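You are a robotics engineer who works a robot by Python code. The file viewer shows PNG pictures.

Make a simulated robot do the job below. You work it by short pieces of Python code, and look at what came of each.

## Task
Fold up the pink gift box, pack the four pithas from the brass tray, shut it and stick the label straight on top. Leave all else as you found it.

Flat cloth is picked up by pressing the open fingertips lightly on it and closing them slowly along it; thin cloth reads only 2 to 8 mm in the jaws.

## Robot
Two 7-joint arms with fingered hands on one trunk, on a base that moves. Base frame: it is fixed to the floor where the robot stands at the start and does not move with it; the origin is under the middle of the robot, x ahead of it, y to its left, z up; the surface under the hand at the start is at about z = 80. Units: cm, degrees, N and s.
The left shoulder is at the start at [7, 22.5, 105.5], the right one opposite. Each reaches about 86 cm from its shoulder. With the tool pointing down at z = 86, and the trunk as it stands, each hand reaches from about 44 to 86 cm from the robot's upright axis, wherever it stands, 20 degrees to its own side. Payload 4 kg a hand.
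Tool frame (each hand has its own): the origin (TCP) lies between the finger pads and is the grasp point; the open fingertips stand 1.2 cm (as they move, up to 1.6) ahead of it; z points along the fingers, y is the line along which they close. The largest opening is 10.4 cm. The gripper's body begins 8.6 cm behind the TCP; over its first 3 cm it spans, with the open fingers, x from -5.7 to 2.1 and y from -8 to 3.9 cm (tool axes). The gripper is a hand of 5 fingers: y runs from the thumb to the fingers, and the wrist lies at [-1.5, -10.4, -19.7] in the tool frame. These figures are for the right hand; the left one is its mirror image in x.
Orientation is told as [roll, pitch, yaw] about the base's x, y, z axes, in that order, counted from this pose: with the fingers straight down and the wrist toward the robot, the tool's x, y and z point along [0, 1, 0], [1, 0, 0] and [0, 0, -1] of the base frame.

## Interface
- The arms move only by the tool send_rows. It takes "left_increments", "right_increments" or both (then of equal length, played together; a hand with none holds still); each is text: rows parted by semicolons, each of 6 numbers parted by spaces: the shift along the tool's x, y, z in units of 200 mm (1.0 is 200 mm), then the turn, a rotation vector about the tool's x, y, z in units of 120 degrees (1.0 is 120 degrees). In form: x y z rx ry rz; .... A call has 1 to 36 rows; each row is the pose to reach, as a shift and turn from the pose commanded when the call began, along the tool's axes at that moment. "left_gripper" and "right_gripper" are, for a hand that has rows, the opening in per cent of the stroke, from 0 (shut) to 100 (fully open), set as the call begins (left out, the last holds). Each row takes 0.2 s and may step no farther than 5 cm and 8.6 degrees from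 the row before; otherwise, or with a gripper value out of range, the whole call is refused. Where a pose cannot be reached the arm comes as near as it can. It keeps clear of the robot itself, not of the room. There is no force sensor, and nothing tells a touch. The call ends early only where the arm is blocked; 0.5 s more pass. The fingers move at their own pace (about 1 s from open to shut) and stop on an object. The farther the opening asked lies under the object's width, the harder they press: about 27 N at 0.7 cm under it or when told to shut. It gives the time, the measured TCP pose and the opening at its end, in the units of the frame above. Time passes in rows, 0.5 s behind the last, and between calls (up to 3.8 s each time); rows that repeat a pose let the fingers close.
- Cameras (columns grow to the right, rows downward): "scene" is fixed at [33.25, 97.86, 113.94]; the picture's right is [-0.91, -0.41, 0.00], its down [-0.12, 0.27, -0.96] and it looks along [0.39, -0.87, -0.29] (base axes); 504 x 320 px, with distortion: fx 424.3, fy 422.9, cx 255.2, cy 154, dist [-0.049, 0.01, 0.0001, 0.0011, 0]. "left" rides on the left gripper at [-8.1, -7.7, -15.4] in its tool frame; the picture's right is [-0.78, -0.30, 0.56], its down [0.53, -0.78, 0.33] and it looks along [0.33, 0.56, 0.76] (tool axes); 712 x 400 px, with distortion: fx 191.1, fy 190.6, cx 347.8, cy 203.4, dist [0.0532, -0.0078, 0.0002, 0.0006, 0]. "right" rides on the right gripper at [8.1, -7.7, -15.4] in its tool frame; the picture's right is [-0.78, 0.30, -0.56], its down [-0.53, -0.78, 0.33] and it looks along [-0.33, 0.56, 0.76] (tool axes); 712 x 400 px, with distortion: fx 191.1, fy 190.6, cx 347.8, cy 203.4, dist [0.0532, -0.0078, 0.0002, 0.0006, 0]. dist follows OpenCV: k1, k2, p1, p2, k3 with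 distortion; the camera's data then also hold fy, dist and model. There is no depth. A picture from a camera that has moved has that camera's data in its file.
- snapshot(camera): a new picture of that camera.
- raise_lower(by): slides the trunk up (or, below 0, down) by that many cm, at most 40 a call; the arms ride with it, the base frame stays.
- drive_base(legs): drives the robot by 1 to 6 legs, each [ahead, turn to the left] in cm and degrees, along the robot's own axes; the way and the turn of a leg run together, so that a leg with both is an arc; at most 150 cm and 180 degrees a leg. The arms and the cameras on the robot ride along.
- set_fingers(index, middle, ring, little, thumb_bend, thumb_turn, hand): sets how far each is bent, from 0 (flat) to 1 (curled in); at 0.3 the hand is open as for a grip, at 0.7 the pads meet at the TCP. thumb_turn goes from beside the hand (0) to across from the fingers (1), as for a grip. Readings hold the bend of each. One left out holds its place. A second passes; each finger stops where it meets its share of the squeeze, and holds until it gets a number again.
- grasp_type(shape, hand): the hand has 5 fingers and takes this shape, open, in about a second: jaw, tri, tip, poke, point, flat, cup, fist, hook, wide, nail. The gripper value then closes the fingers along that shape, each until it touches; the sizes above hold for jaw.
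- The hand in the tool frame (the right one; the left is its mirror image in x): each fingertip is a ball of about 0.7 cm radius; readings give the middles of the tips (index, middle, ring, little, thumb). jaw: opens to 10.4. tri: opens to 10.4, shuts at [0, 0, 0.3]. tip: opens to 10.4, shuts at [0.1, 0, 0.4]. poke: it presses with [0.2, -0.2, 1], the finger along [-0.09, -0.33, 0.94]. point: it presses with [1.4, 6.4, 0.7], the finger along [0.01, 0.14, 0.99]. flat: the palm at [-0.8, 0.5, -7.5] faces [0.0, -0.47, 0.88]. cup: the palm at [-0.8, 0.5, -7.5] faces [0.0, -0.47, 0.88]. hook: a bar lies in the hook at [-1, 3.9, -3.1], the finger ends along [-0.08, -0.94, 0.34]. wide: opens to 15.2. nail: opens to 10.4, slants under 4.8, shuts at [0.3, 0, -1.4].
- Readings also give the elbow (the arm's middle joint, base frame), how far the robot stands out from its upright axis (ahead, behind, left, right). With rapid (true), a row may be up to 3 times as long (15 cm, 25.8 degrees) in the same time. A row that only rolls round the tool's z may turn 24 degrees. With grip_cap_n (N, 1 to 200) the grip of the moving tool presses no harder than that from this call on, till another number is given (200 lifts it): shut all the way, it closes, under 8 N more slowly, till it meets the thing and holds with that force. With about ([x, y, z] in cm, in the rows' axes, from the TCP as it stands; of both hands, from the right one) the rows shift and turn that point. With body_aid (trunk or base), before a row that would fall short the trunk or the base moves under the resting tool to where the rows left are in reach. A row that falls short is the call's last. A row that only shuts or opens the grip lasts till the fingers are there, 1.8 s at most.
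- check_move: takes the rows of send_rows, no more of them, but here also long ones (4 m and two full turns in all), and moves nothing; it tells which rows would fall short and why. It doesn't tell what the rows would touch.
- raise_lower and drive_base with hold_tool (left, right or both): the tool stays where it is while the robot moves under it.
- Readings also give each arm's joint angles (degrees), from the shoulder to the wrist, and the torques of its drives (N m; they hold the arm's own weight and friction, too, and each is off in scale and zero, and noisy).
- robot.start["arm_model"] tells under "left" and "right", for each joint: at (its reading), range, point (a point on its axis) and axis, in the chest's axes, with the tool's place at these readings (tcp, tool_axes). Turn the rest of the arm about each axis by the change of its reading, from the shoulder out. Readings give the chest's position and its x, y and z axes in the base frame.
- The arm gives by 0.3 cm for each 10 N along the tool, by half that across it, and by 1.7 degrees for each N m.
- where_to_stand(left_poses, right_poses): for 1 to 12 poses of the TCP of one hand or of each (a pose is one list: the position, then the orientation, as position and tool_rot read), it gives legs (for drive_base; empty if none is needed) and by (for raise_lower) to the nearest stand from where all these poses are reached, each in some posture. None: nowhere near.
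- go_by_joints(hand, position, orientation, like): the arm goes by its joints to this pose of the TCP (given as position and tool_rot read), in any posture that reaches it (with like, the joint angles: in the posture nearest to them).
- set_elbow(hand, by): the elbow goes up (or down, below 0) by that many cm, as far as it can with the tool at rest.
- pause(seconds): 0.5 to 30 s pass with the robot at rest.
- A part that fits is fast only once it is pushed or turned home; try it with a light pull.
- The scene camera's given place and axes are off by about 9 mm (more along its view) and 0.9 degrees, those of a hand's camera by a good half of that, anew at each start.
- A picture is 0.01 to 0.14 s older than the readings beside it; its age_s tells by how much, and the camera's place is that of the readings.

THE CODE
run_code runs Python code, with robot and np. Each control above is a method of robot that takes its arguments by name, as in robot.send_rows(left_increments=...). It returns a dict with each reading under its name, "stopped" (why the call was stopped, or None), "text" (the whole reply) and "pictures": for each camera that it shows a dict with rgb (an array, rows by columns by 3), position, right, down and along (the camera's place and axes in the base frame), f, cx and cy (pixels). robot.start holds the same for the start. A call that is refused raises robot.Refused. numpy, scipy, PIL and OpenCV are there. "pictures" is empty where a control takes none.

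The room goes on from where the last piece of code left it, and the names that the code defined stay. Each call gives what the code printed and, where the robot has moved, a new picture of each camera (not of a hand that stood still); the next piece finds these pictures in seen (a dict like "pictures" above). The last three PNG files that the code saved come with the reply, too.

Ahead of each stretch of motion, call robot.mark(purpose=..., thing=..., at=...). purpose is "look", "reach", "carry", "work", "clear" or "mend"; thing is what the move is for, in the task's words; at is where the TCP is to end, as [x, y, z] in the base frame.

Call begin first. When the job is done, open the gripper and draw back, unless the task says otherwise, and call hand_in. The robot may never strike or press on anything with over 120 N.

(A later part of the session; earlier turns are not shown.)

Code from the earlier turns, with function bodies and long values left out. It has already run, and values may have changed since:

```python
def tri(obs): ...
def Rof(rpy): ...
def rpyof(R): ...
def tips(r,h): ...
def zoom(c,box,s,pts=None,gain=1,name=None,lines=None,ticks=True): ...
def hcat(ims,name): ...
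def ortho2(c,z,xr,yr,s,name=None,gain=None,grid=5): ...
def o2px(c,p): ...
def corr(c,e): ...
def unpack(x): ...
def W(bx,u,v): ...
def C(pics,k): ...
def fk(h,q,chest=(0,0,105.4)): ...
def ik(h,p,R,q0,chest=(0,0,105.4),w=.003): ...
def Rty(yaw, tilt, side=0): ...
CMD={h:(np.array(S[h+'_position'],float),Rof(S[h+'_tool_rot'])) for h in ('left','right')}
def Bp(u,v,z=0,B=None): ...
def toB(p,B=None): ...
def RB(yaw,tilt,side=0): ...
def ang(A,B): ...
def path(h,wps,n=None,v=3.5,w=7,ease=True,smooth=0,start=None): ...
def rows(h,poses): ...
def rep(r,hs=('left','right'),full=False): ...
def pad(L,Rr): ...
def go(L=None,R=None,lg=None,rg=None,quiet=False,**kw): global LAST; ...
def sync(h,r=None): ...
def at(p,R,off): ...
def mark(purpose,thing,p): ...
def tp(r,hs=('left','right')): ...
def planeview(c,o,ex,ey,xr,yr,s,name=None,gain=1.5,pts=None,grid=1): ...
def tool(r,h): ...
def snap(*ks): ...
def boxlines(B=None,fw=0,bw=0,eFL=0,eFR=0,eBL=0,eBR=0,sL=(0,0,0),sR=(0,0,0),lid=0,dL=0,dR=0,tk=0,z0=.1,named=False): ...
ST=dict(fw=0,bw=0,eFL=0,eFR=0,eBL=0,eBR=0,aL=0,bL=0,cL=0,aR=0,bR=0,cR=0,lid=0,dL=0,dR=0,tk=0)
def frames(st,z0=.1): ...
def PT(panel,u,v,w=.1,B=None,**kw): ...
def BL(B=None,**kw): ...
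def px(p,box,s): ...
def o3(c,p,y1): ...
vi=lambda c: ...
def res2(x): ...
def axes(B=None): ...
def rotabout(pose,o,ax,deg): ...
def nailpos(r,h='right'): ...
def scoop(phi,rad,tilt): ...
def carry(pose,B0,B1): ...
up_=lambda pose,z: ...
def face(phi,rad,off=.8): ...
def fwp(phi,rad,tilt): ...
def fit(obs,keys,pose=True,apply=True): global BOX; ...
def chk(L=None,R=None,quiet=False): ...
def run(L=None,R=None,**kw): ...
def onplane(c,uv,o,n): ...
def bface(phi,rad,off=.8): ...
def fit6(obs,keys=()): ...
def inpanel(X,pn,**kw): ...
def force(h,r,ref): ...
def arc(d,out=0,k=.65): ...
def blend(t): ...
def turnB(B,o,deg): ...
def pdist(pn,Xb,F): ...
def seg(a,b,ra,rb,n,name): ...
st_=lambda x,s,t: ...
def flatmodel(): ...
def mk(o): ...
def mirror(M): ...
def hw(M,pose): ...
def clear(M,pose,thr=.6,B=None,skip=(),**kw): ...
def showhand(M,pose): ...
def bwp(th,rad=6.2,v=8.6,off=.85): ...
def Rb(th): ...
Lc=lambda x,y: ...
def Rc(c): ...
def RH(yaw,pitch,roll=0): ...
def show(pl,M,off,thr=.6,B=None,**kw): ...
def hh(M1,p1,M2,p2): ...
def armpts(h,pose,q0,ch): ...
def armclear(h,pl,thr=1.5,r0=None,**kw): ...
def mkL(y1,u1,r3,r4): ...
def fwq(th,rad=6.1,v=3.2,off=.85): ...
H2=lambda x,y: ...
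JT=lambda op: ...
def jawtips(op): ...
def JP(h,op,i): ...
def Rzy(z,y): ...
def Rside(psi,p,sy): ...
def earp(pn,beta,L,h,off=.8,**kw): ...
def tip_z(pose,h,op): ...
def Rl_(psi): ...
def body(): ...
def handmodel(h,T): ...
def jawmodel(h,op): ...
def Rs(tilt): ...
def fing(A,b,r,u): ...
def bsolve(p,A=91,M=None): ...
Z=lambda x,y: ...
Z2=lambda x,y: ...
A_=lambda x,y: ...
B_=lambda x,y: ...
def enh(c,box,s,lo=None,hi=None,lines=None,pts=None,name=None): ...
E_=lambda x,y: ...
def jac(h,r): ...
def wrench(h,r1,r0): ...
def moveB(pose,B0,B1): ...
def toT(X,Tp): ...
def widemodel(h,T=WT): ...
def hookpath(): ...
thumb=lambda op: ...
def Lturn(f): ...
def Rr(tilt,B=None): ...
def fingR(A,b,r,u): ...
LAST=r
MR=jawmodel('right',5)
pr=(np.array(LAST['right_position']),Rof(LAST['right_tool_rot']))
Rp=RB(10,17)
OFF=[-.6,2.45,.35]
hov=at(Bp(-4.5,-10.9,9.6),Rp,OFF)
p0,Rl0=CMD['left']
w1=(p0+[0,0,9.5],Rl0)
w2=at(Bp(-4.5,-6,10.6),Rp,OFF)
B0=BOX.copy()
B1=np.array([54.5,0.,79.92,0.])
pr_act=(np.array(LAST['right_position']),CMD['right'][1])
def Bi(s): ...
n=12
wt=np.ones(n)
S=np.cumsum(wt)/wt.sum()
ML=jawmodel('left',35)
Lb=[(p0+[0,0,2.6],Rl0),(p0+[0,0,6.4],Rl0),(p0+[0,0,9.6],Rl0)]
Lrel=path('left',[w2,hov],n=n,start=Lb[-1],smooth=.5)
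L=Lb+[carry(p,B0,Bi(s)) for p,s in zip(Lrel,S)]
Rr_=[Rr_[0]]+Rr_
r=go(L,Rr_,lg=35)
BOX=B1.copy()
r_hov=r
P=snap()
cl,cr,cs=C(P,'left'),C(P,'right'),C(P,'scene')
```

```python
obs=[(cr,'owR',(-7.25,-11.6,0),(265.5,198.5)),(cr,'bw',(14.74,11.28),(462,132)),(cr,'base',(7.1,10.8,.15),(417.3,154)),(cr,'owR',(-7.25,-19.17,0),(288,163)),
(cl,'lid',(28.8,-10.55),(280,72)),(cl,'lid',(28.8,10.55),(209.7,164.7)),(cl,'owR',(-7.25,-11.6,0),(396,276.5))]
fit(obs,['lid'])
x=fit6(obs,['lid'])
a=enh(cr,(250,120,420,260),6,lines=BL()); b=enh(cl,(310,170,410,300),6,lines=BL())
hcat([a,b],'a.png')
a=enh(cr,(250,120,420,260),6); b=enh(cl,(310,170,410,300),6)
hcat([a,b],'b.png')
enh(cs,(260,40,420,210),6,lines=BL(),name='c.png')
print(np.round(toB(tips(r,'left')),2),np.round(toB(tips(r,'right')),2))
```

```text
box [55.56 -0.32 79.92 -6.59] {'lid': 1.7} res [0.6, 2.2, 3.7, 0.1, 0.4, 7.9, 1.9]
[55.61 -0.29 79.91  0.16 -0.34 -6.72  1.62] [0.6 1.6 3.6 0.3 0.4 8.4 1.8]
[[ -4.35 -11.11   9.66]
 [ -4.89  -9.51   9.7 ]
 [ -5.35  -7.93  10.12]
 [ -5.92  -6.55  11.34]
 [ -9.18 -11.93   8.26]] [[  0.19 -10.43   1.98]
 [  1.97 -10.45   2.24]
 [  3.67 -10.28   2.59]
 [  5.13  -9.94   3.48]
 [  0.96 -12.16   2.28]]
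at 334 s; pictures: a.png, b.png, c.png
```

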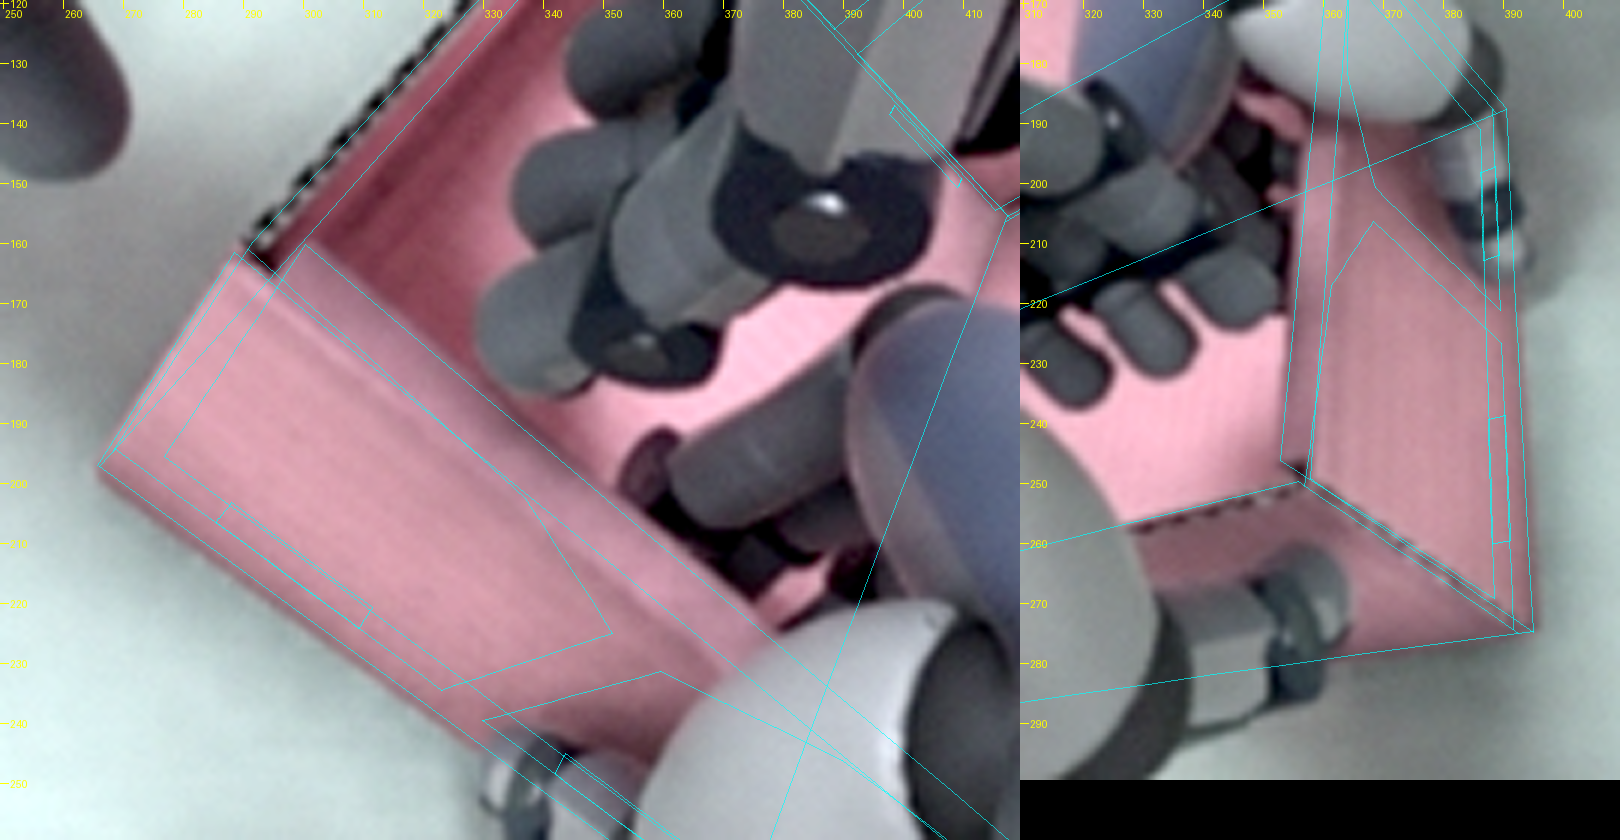

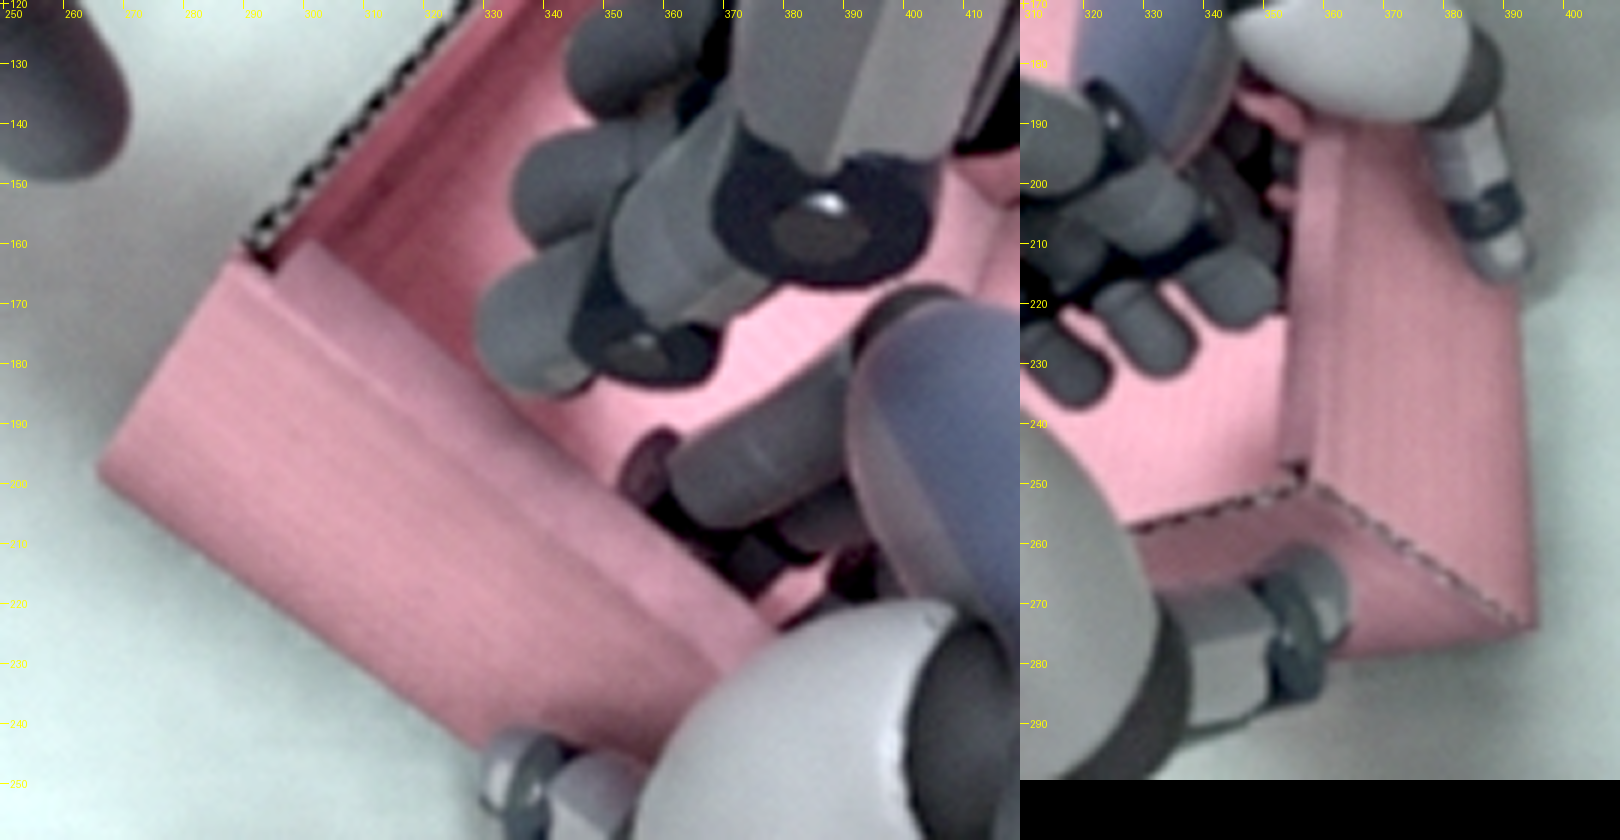

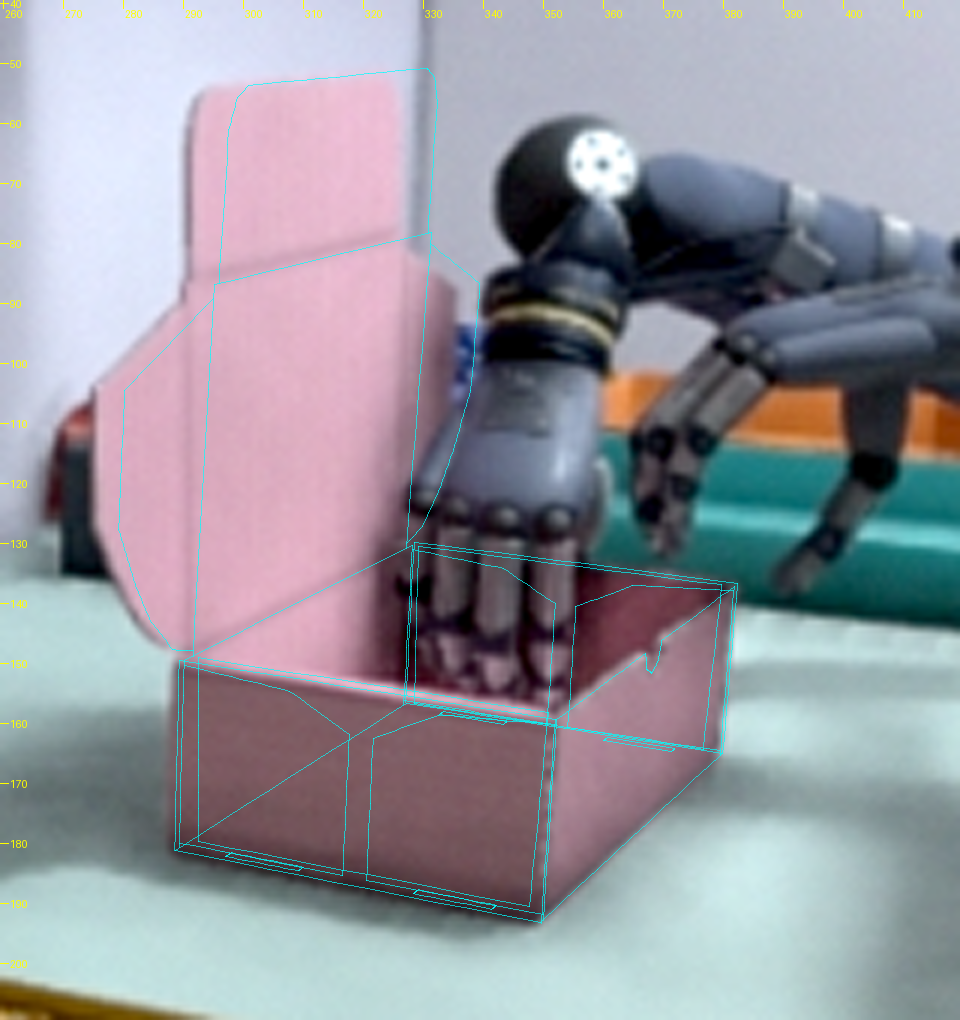

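```python
ST['lid']=-1
pl,Rl=CMD['left']; d=Bp(-4.3,-11.0,0)-Bp(-4.35,-11.11,0)
L=[(pl+d+[0,0,-z],Rl) for z in (.6,1.1,1.5,1.9,2.2,2.2,2.2)]
Rr_=[(np.array(r['right_position'])*[1,1,0]+[0,0,CMD['right'][0][2]],CMD['right'][1])]*len(L)
mark('work','pink gift box',L[-1][0])
r=run(L,Rr_,rg=0,grip_cap_n=8)
print('force L',np.round(wrench('left',r,r_hov),1),'R',np.round(wrench('right',r,r_hov),1))
P=snap(); cl,cr,cs=C(P,'left'),C(P,'right'),C(P,'scene')
a=enh(cr,(250,120,420,260),6); b=enh(cl,(310,170,410,300),6)
hcat([a,b],'b.png')
```

```text
t 336.3 chest [-2.23, 0.05, 115.49]
left pos [ 47.37 -10.74  87.97] err [-0.18 -0.11  1.03] rot err [-0.37 -1.69  0.09] open 3.78 jaw elbow [32.16, 18.68, 97.63]
   q [56.4, -3.5, -82.4, 97.9, -0.4, -109.4, 88.5] tq [5.8, -2.64, 1.63, -0.17, 1.7, 0.3, -0.07]
   bend [0.55, 0.56, 0.56, 0.56, 0.55, 1.0] tips [[-0.62, 2.61, 0.41], [1.1, 2.44, 0.38], [2.75, 2.57, -0.01], [4.23, 2.79, -1.22], [0.01, -2.58, 0.33]]
   tips in box [[-4.27, -11.14, 8.5], [-4.93, -9.54, 8.46], [-5.4, -7.95, 8.85], [-6.0, -6.57, 10.05], [-9.18, -11.97, 6.91]]
right pos [ 55.43 -11.63  82.3 ] err [ 0.12 -0.18  0.09] rot err [-0.2  -0.1  -0.29] open 0.95 jaw elbow [28.91, -31.67, 94.81]
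   q [46.6, 18.4, -31.9, 73.6, 66.1, -91.9, -60.3] tq [14.85, 2.88, 3.7, 3.67, 0.53, -0.39, -0.19]
   bend [0.69, 0.71, 0.7, 0.71, 0.64, 1.0] tips [[0.63, 0.86, 0.35], [-1.1, 0.68, 0.24], [-2.68, 0.7, -0.09], [-4.28, 0.57, -1.22], [-0.15, -1.27, 0.24]]
   tips in box [[0.45, -10.49, 1.97], [2.19, -10.48, 2.09], [3.76, -10.26, 2.42], [5.35, -10.13, 3.56], [1.46, -12.51, 2.23]]
force L [  6.1  -7.3 -19.1   0.8   0.7   1.1] R [-2.5 -2.4  4.  -0.1  0.4  0.3]
at 336 s; pictures: scene, left, b.png
```

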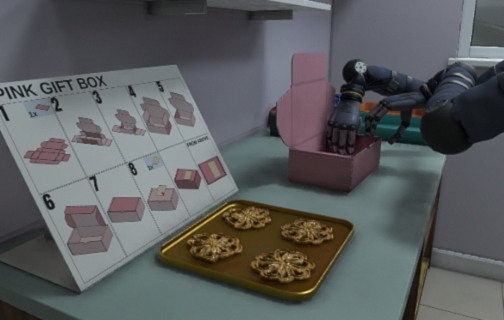

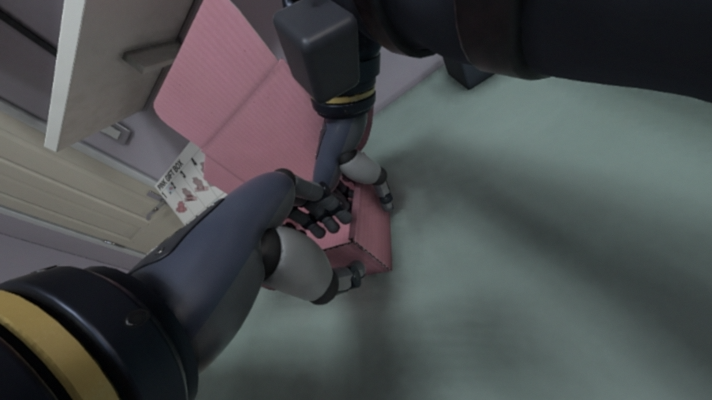

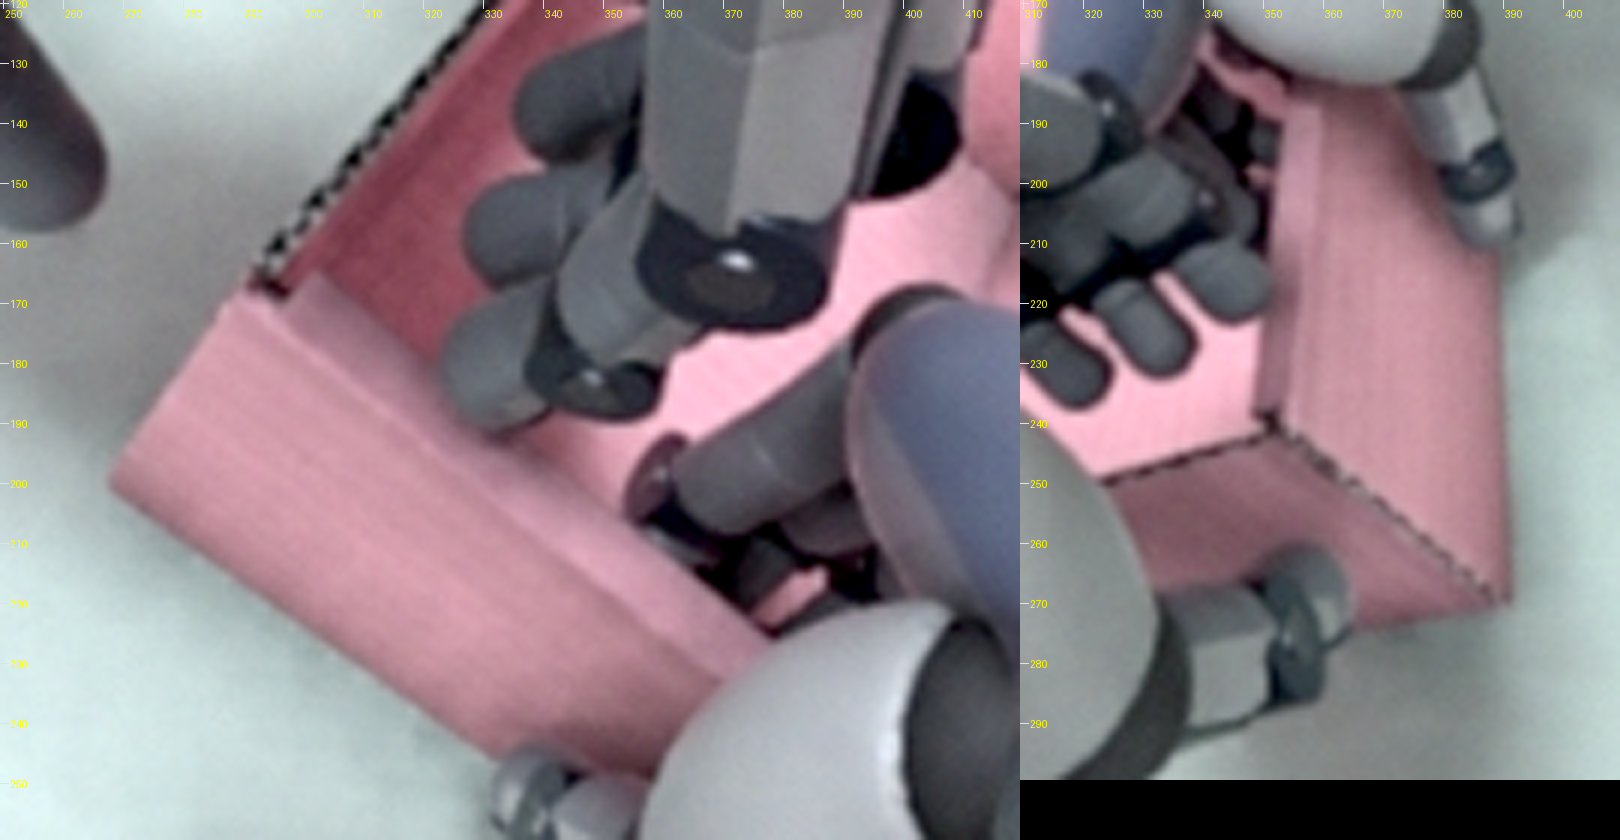

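```python
pl,Rl=CMD['left']
L=[(pl+[0,0,z],Rl) for z in (.4,1.8,3.6,4.6)]
Rr_=[CMD['right']]*len(L)
mark('clear','pink gift box',L[-1][0])
r=run(L,Rr_,rg=35)
P=snap(); cl,cr,cs=C(P,'left'),C(P,'right'),C(P,'scene')
a=enh(cr,(250,120,420,280),6); b=enh(cl,(310,170,410,330),6)
hcat([a,b],'b.png')
enh(cs,(270,110,400,200),9,name='c.png')
```

```text
t 338.2 chest [-2.0, 0.08, 115.51]
left pos [ 47.39 -10.61  91.61] err [-0.16  0.02  0.07] rot err [ 0.02 -0.1   0.  ] open 3.74 jaw elbow [35.12, 18.73, 103.0]
   q [67.0, -3.5, -85.0, 99.8, 13.0, -112.2, 93.9] tq [13.9, -3.58, 6.44, 2.72, -0.9, -0.02, 0.18]
   bend [0.56, 0.56, 0.56, 0.56, 0.55, 1.0] tips [[-0.54, 2.52, 0.44], [1.1, 2.44, 0.38], [2.75, 2.57, -0.01], [4.23, 2.79, -1.22], [0.01, -2.58, 0.33]]
   tips in box [[-4.35, -10.96, 12.01], [-4.91, -9.41, 12.04], [-5.37, -7.83, 12.46], [-5.93, -6.45, 13.68], [-9.21, -11.83, 10.62]]
right pos [ 55.39 -11.61  82.14] err [ 0.08 -0.16 -0.07] rot err [-0.1   0.1  -0.31] open 3.55 jaw elbow [29.01, -31.93, 94.74]
   q [46.3, 18.4, -32.0, 74.0, 66.1, -92.0, -60.2] tq [15.06, 2.15, 4.38, 4.65, 0.72, 0.55, -0.12]
   bend [0.56, 0.57, 0.56, 0.56, 0.56, 1.0] tips [[0.69, 2.49, 0.39], [-1.02, 2.48, 0.25], [-2.73, 2.6, 0.04], [-4.22, 2.69, -1.26], [0.01, -2.61, 0.29]]
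   tips in box [[0.17, -8.87, 1.65], [1.87, -8.69, 1.79], [3.56, -8.36, 1.99], [5.02, -8.02, 3.28], [1.4, -13.85, 2.12]]
at 338 s; pictures: scene, right, left, b.png, c.png
```

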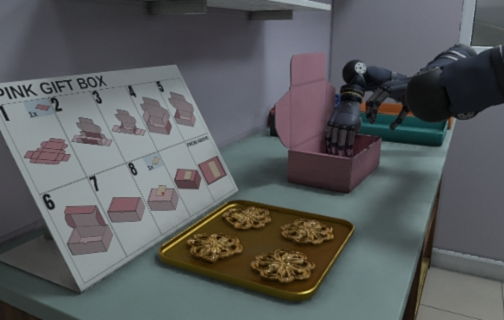

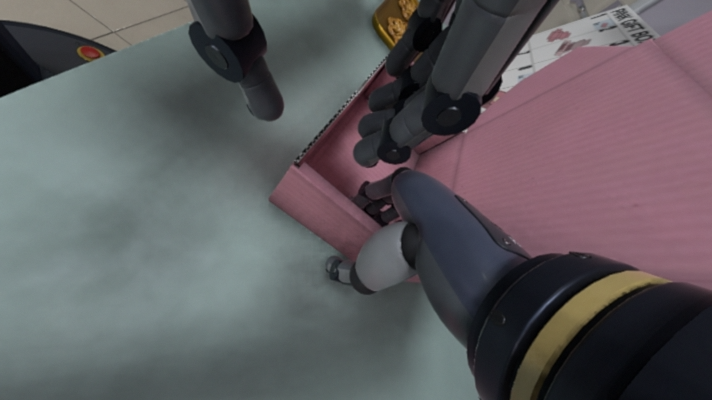

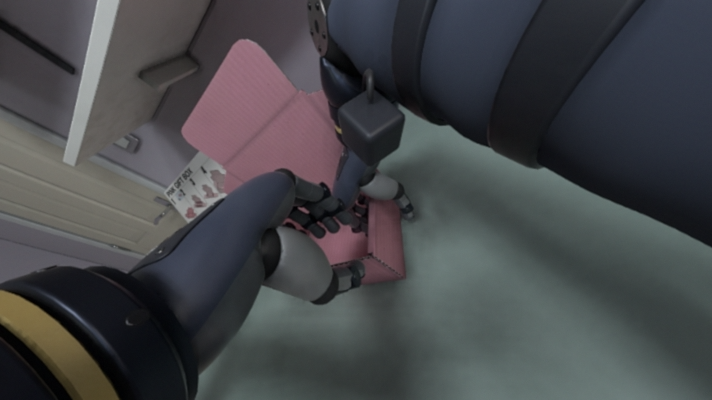

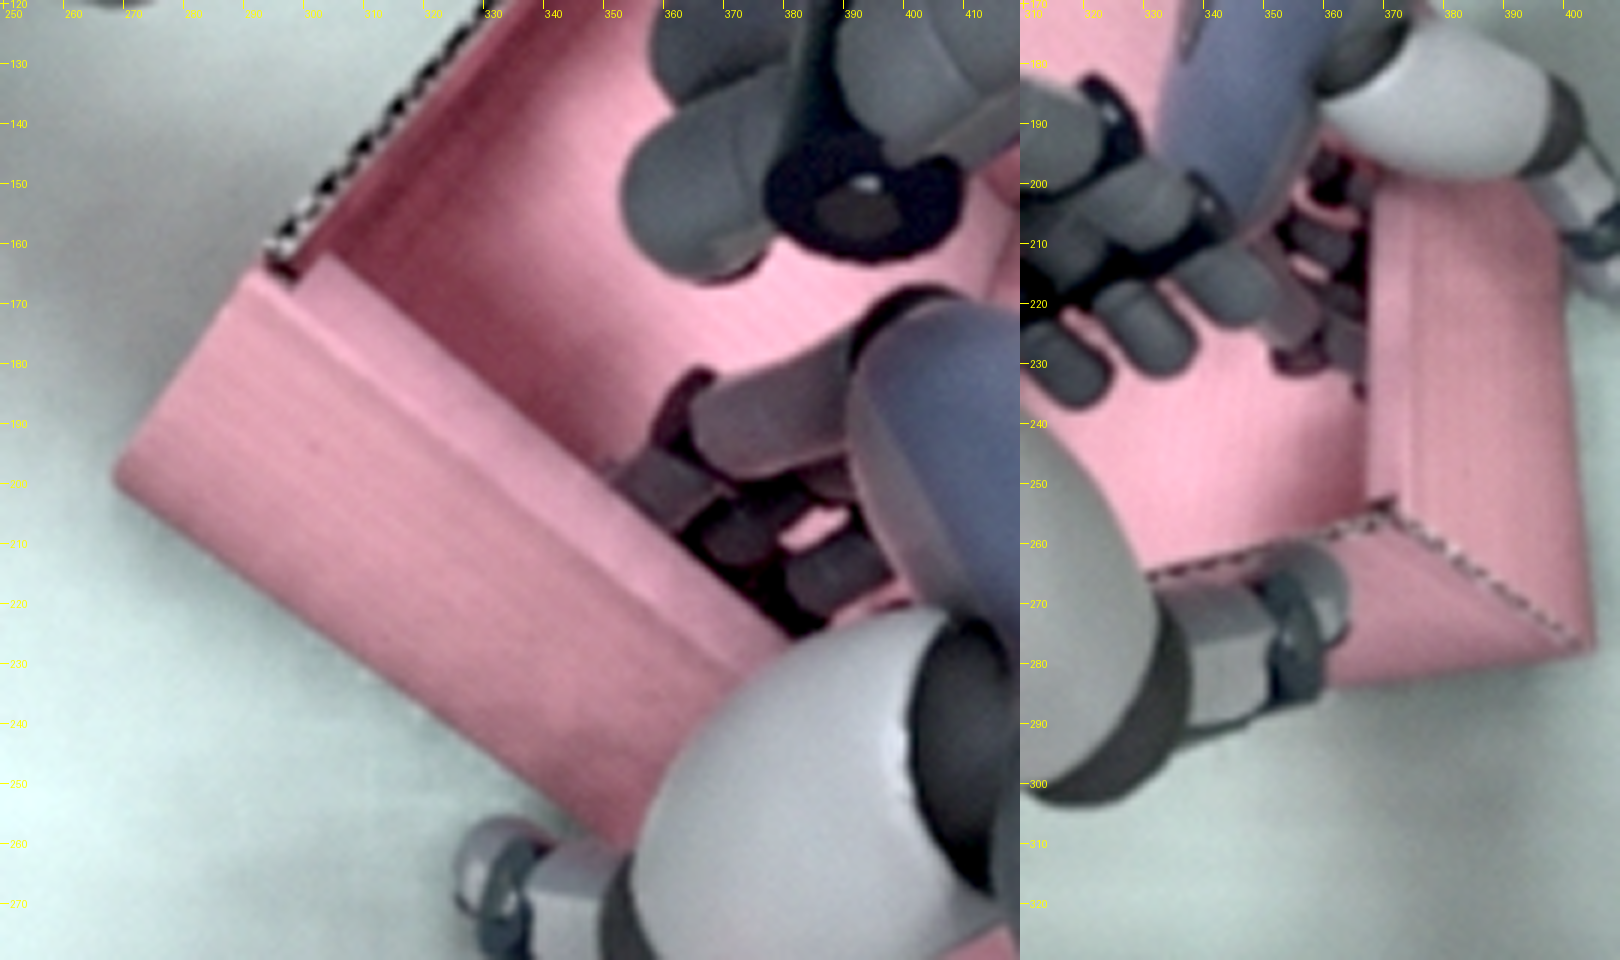

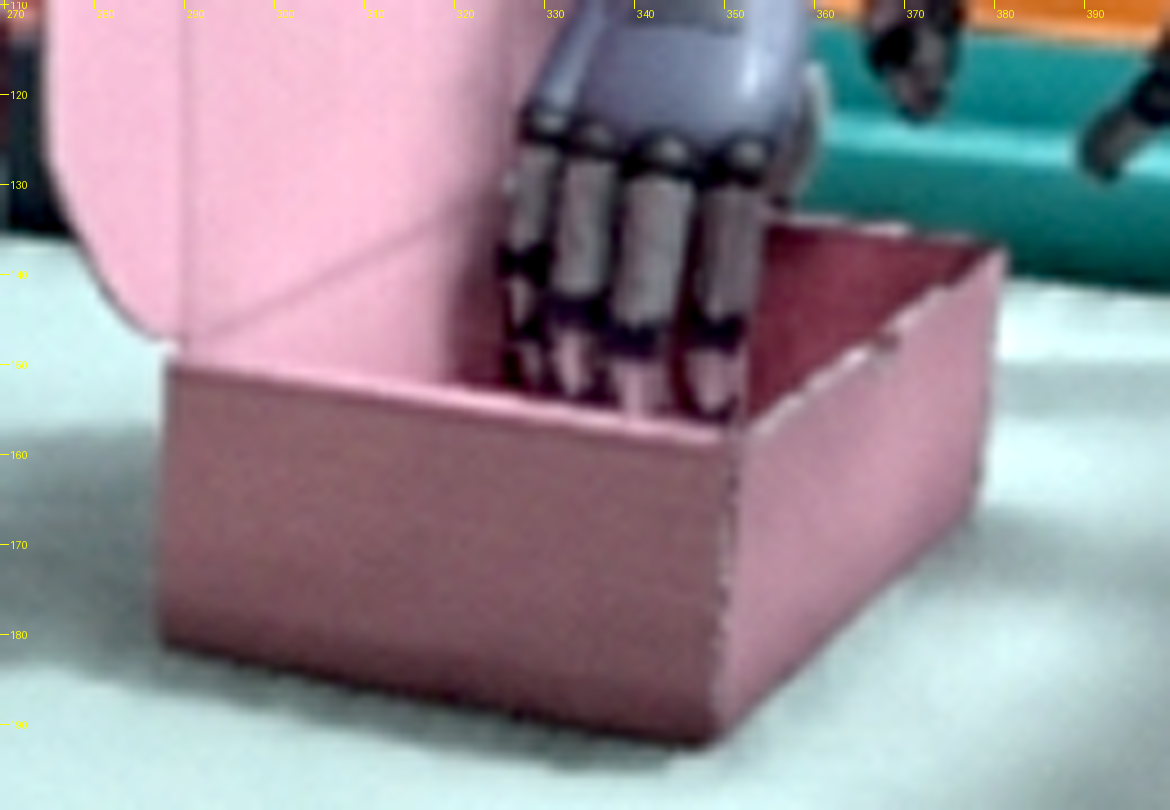

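```python
for op in (100,92,85,80,70,50): print(op,[np.round(JP('left',op,i),2).tolist() for i in range(5)])
M=jawmodel('left',100); X=hw(M,(np.zeros(3),np.eye(3)))
for nm in sorted(set(M['n'])):
    m=M['n']==nm; print(nm,np.round((X[m]-M['r'][m,None]).min(0),1),np.round((X[m]+M['r'][m,None]).max(0),1))
Rh=Rty(25,0)
L=path('left',[([47.5,-6,94.5],CMD['left'][1]),([49,22,96],Rty(20,3)),([51.3,33,93],Rh)],v=4.2,smooth=.8)
pr0,Rr0=CMD['right']
Rr_=[CMD['right']]*3+path('right',[(pr0+[0,0,9.5],Rr0),([52,-25,95],Rty(65,5))],n=len(L)-3,smooth=.4)
ML=jawmodel('left',100);MR=jawmodel('right',35)
for a,b in zip(L,Rr_): print(np.round(a[0],1),np.round(b[0],1),clear(ML,a,.9),clear(MR,b,.7),hh(ML,a,MR,b))
print(chk(L,Rr_))
```

```text
100 [[-0.6, 5.9, 0.3], [1.1, 5.9, 0.4], [2.8, 6.0, 0.0], [4.3, 5.7, -1.9], [-0.0, -6.0, 0.2]]
92 [[-0.6, 5.48, 0.31], [1.1, 5.48, 0.4], [2.79, 5.58, 0.0], [4.29, 5.32, -1.84], [-0.0, -5.58, 0.21]]
85 [[-0.6, 5.12, 0.32], [1.1, 5.12, 0.4], [2.78, 5.22, 0.0], [4.28, 5.0, -1.8], [-0.0, -5.22, 0.22]]
80 [[-0.6, 4.86, 0.32], [1.1, 4.86, 0.4], [2.78, 4.96, 0.0], [4.28, 4.76, -1.76], [-0.0, -4.96, 0.22]]
70 [[-0.6, 4.34, 0.33], [1.1, 4.34, 0.4], [2.77, 4.44, 0.0], [4.27, 4.29, -1.69], [-0.0, -4.44, 0.23]]
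50 [[-0.6, 3.3, 0.35], [1.1, 3.3, 0.4], [2.75, 3.4, 0.0], [4.25, 3.35, -1.55], [-0.0, -3.4, 0.25]]
cam [-11.1 -11.2 -19.4] [ -1.2  -6.1 -13.8]
idx [-1.6  5.2 -5. ] [0.2 7.  1. ]
idx2 [-2.   1.5 -8.5] [ 0.2  7.  -3.2]
lit [ 3.5  5.  -6.4] [ 5.3  6.8 -1.2]
lit2 [ 3.4  1.5 -8.5] [ 5.6  6.8 -4.5]
mid [ 0.2  5.2 -5. ] [2.  7.  1.1]
mid2 [-0.1  1.5 -8.5] [ 2.1  7.  -3.1]
palm [ -2.2  -6.  -14.6] [ 5.7  4.3 -6.1]
ring [ 1.9  5.2 -5.2] [3.7 7.  0.7]
ring2 [ 1.7  1.5 -8.5] [ 3.9  7.  -3.4]
th [-1.1 -6.7 -5.7] [ 0.7 -4.1  0.9]
th2 [ -1.8  -6.1 -10.1] [ 1.  -1.  -3.7]
wrist [ -2.5 -14.4 -23.6] [  5.5  -2.6 -11.3]
[47.5 -9.  92.6] [ 55.3 -11.4  82.2] {} {'wrist-dR+': 0.6} (1.0, np.str_('idx'), np.str_('palm'))
[47.6 -5.5 94.1] [ 55.3 -11.4  82.2] {} {'wrist-dR+': 0.6} (4.2, np.str_('idx'), np.str_('palm'))
[47.7 -1.8 94.7] [ 55.3 -11.4  82.2] {} {'wrist-dR+': 0.6} (7.1, np.str_('idx'), np.str_('palm'))
[47.9  2.1 94.9] [ 55.3 -11.5  83.6] {} {} (9.8, np.str_('idx'), np.str_('palm'))
[48.1  6.  95.1] [ 55.3 -11.5  86.4] {} {} (12.6, np.str_('cam'), np.str_('cam'))
[48.4  9.9 95.4] [ 55.3 -11.5  89.1] {} {} (14.8, np.str_('cam'), np.str_('cam'))
[48.6 13.8 95.6] [ 55.2 -11.9  91.5] {} {} (17.4, np.str_('cam'), np.str_('palm'))
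[48.8 17.7 95.8] [ 54.6 -14.3  92.4] {} {} (20.7, np.str_('cam'), np.str_('palm'))
[49.1 21.5 95.7] [ 54.  -16.9  93. ] {} {} (24.9, np.str_('cam'), np.str_('palm'))
[49.7 25.3 95.1] [ 53.3 -19.5  93.7] {} {} (29.6, np.str_('cam'), np.str_('palm'))
[50.5 28.9 94.1] [ 52.7 -22.1  94.3] {} {} (34.8, np.str_('cam'), np.str_('palm'))
[51.  31.7 93.4] [ 52.2 -24.1  94.8] {} {} (39.0, np.str_('cam'), np.str_('idx2'))
[51.3 33.  93. ] [ 52. -25.  95.] {} {} (40.9, np.str_('cam'), np.str_('idx2'))
13 rows: every row is in reach
True
at 338 s; pictures: scene
```

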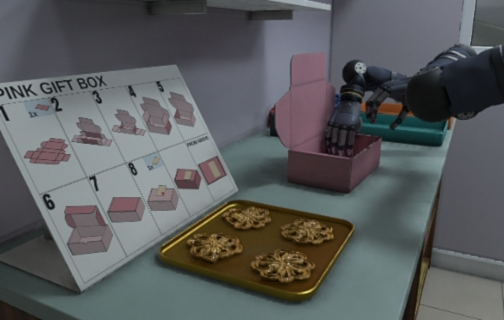

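```python
L=path('left',[([45.8,-5.5,94.5],CMD['left'][1]),([49,22,96],Rty(20,3)),([51.3,33,93],Rh)],v=4.2,smooth=.8)
L[0]=(np.array([46.4,-8.4,92.8]),L[0][1])
Rr_=[CMD['right']]*3+path('right',[(pr0+[-1.2,0,9.5],Rr0),([52,-25,95],Rty(65,5))],n=len(L)-3,smooth=.4)
mark('reach','pitha',L[-1][0])
r=run(L,Rr_,lg=100)
P=snap(); cl,cr,cs=C(P,'left'),C(P,'right'),C(P,'scene'); P_h1=P
zoom(cl,(0,0,712,400),2.5,name='a.png')
zoom(cr,(0,0,712,400),2.5,name='b.png',lines=BL())
```

```text
t 341.3 chest [-2.0, 0.09, 115.5]
left pos [51.27 33.03 93.19] err [-0.03  0.03  0.19] rot err [ 0.08 -0.4  -0.  ] open 10.32 jaw elbow [19.24, 52.31, 113.93]
   q [83.8, 67.4, -87.6, 116.9, 49.8, -79.0, 78.9] tq [11.22, 0.4, 7.22, 1.12, -0.78, 0.13, 0.22]
   bend [0.31, 0.3, 0.3, 0.3, 0.3, 0.97] tips [[-0.61, 5.68, 0.3], [1.07, 5.87, 0.47], [2.7, 6.0, 0.0], [4.27, 5.66, -1.89], [0.1, -5.87, 0.26]]
   tips in box [[-2.93, 35.09, 13.01], [-3.65, 36.62, 12.84], [-4.39, 38.08, 13.31], [-5.52, 39.23, 15.19], [-13.14, 29.65, 12.97]]
right pos [ 51.92 -25.16  94.98] err [-0.08 -0.16 -0.02] rot err [ 0.22  0.23 -0.47] open 3.55 jaw elbow [23.03, -41.4, 95.58]
   q [38.5, 35.9, -8.7, 96.7, 75.7, -97.2, -37.5] tq [12.67, 6.34, 4.41, 3.16, 0.57, 1.17, -0.22]
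   bend [0.56, 0.57, 0.56, 0.56, 0.56, 1.0] tips [[0.69, 2.49, 0.39], [-1.02, 2.48, 0.25], [-2.73, 2.6, 0.04], [-4.22, 2.69, -1.26], [0.01, -2.61, 0.29]]
   tips in box [[-0.61, -22.49, 14.9], [1.01, -23.07, 15.03], [2.66, -23.53, 15.24], [4.07, -24.04, 16.53], [-1.61, -27.53, 14.54]]
at 341 s; pictures: scene, right, left, a.png, b.png
```

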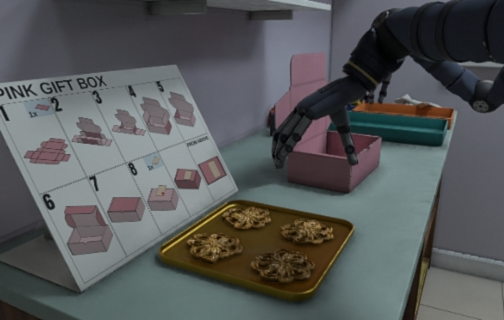

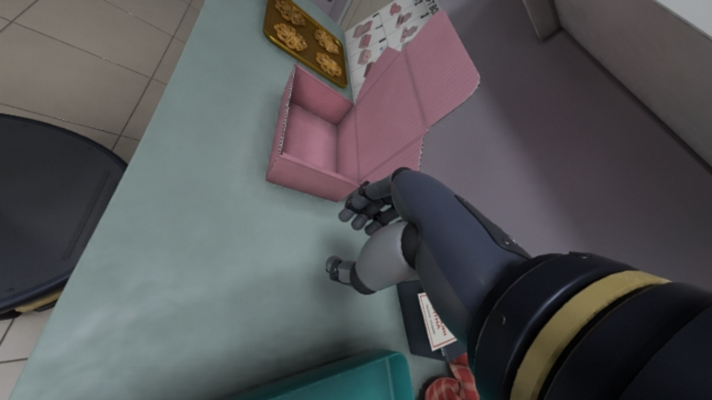

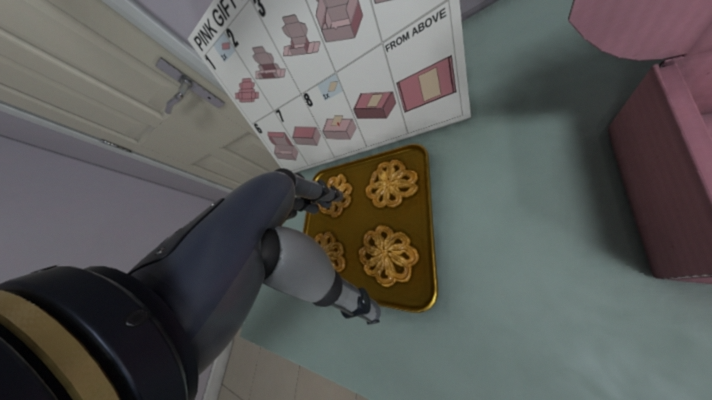

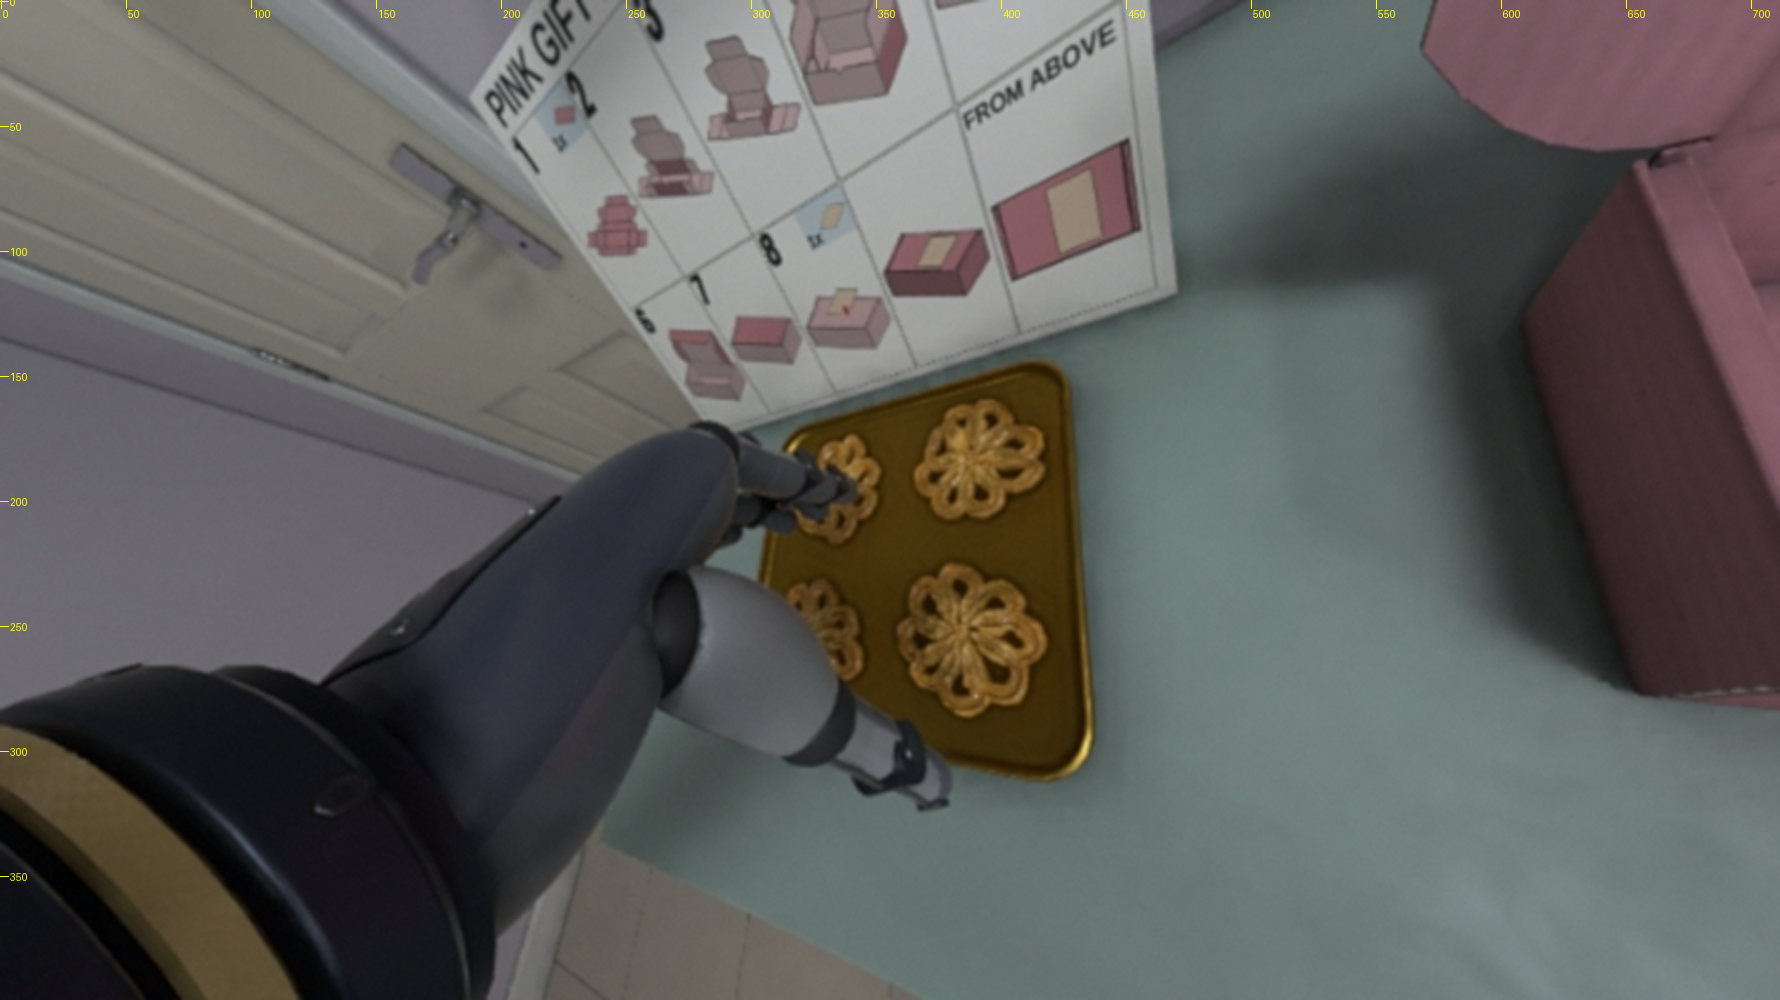

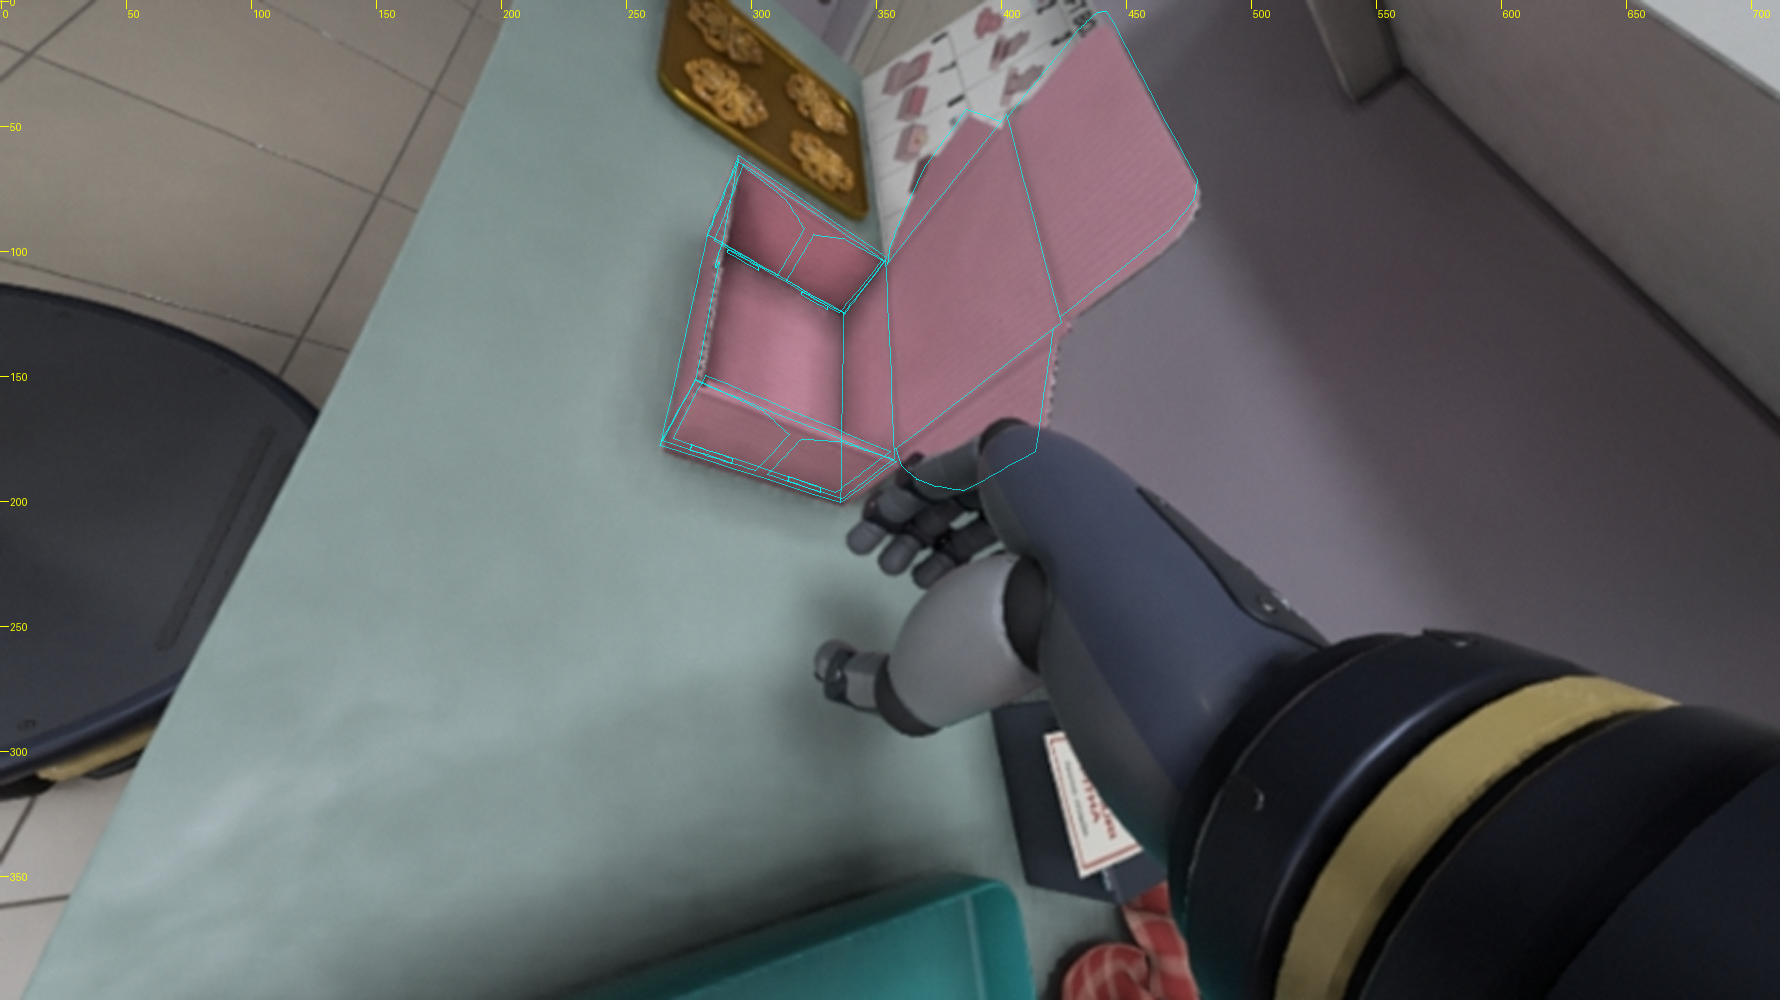

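```python
enh(cl,(300,130,450,320),7,name='a.png')
enh(cs,(150,190,365,310),8,name='b.png')
```

```text
at 341 s; pictures: a.png, b.png
```

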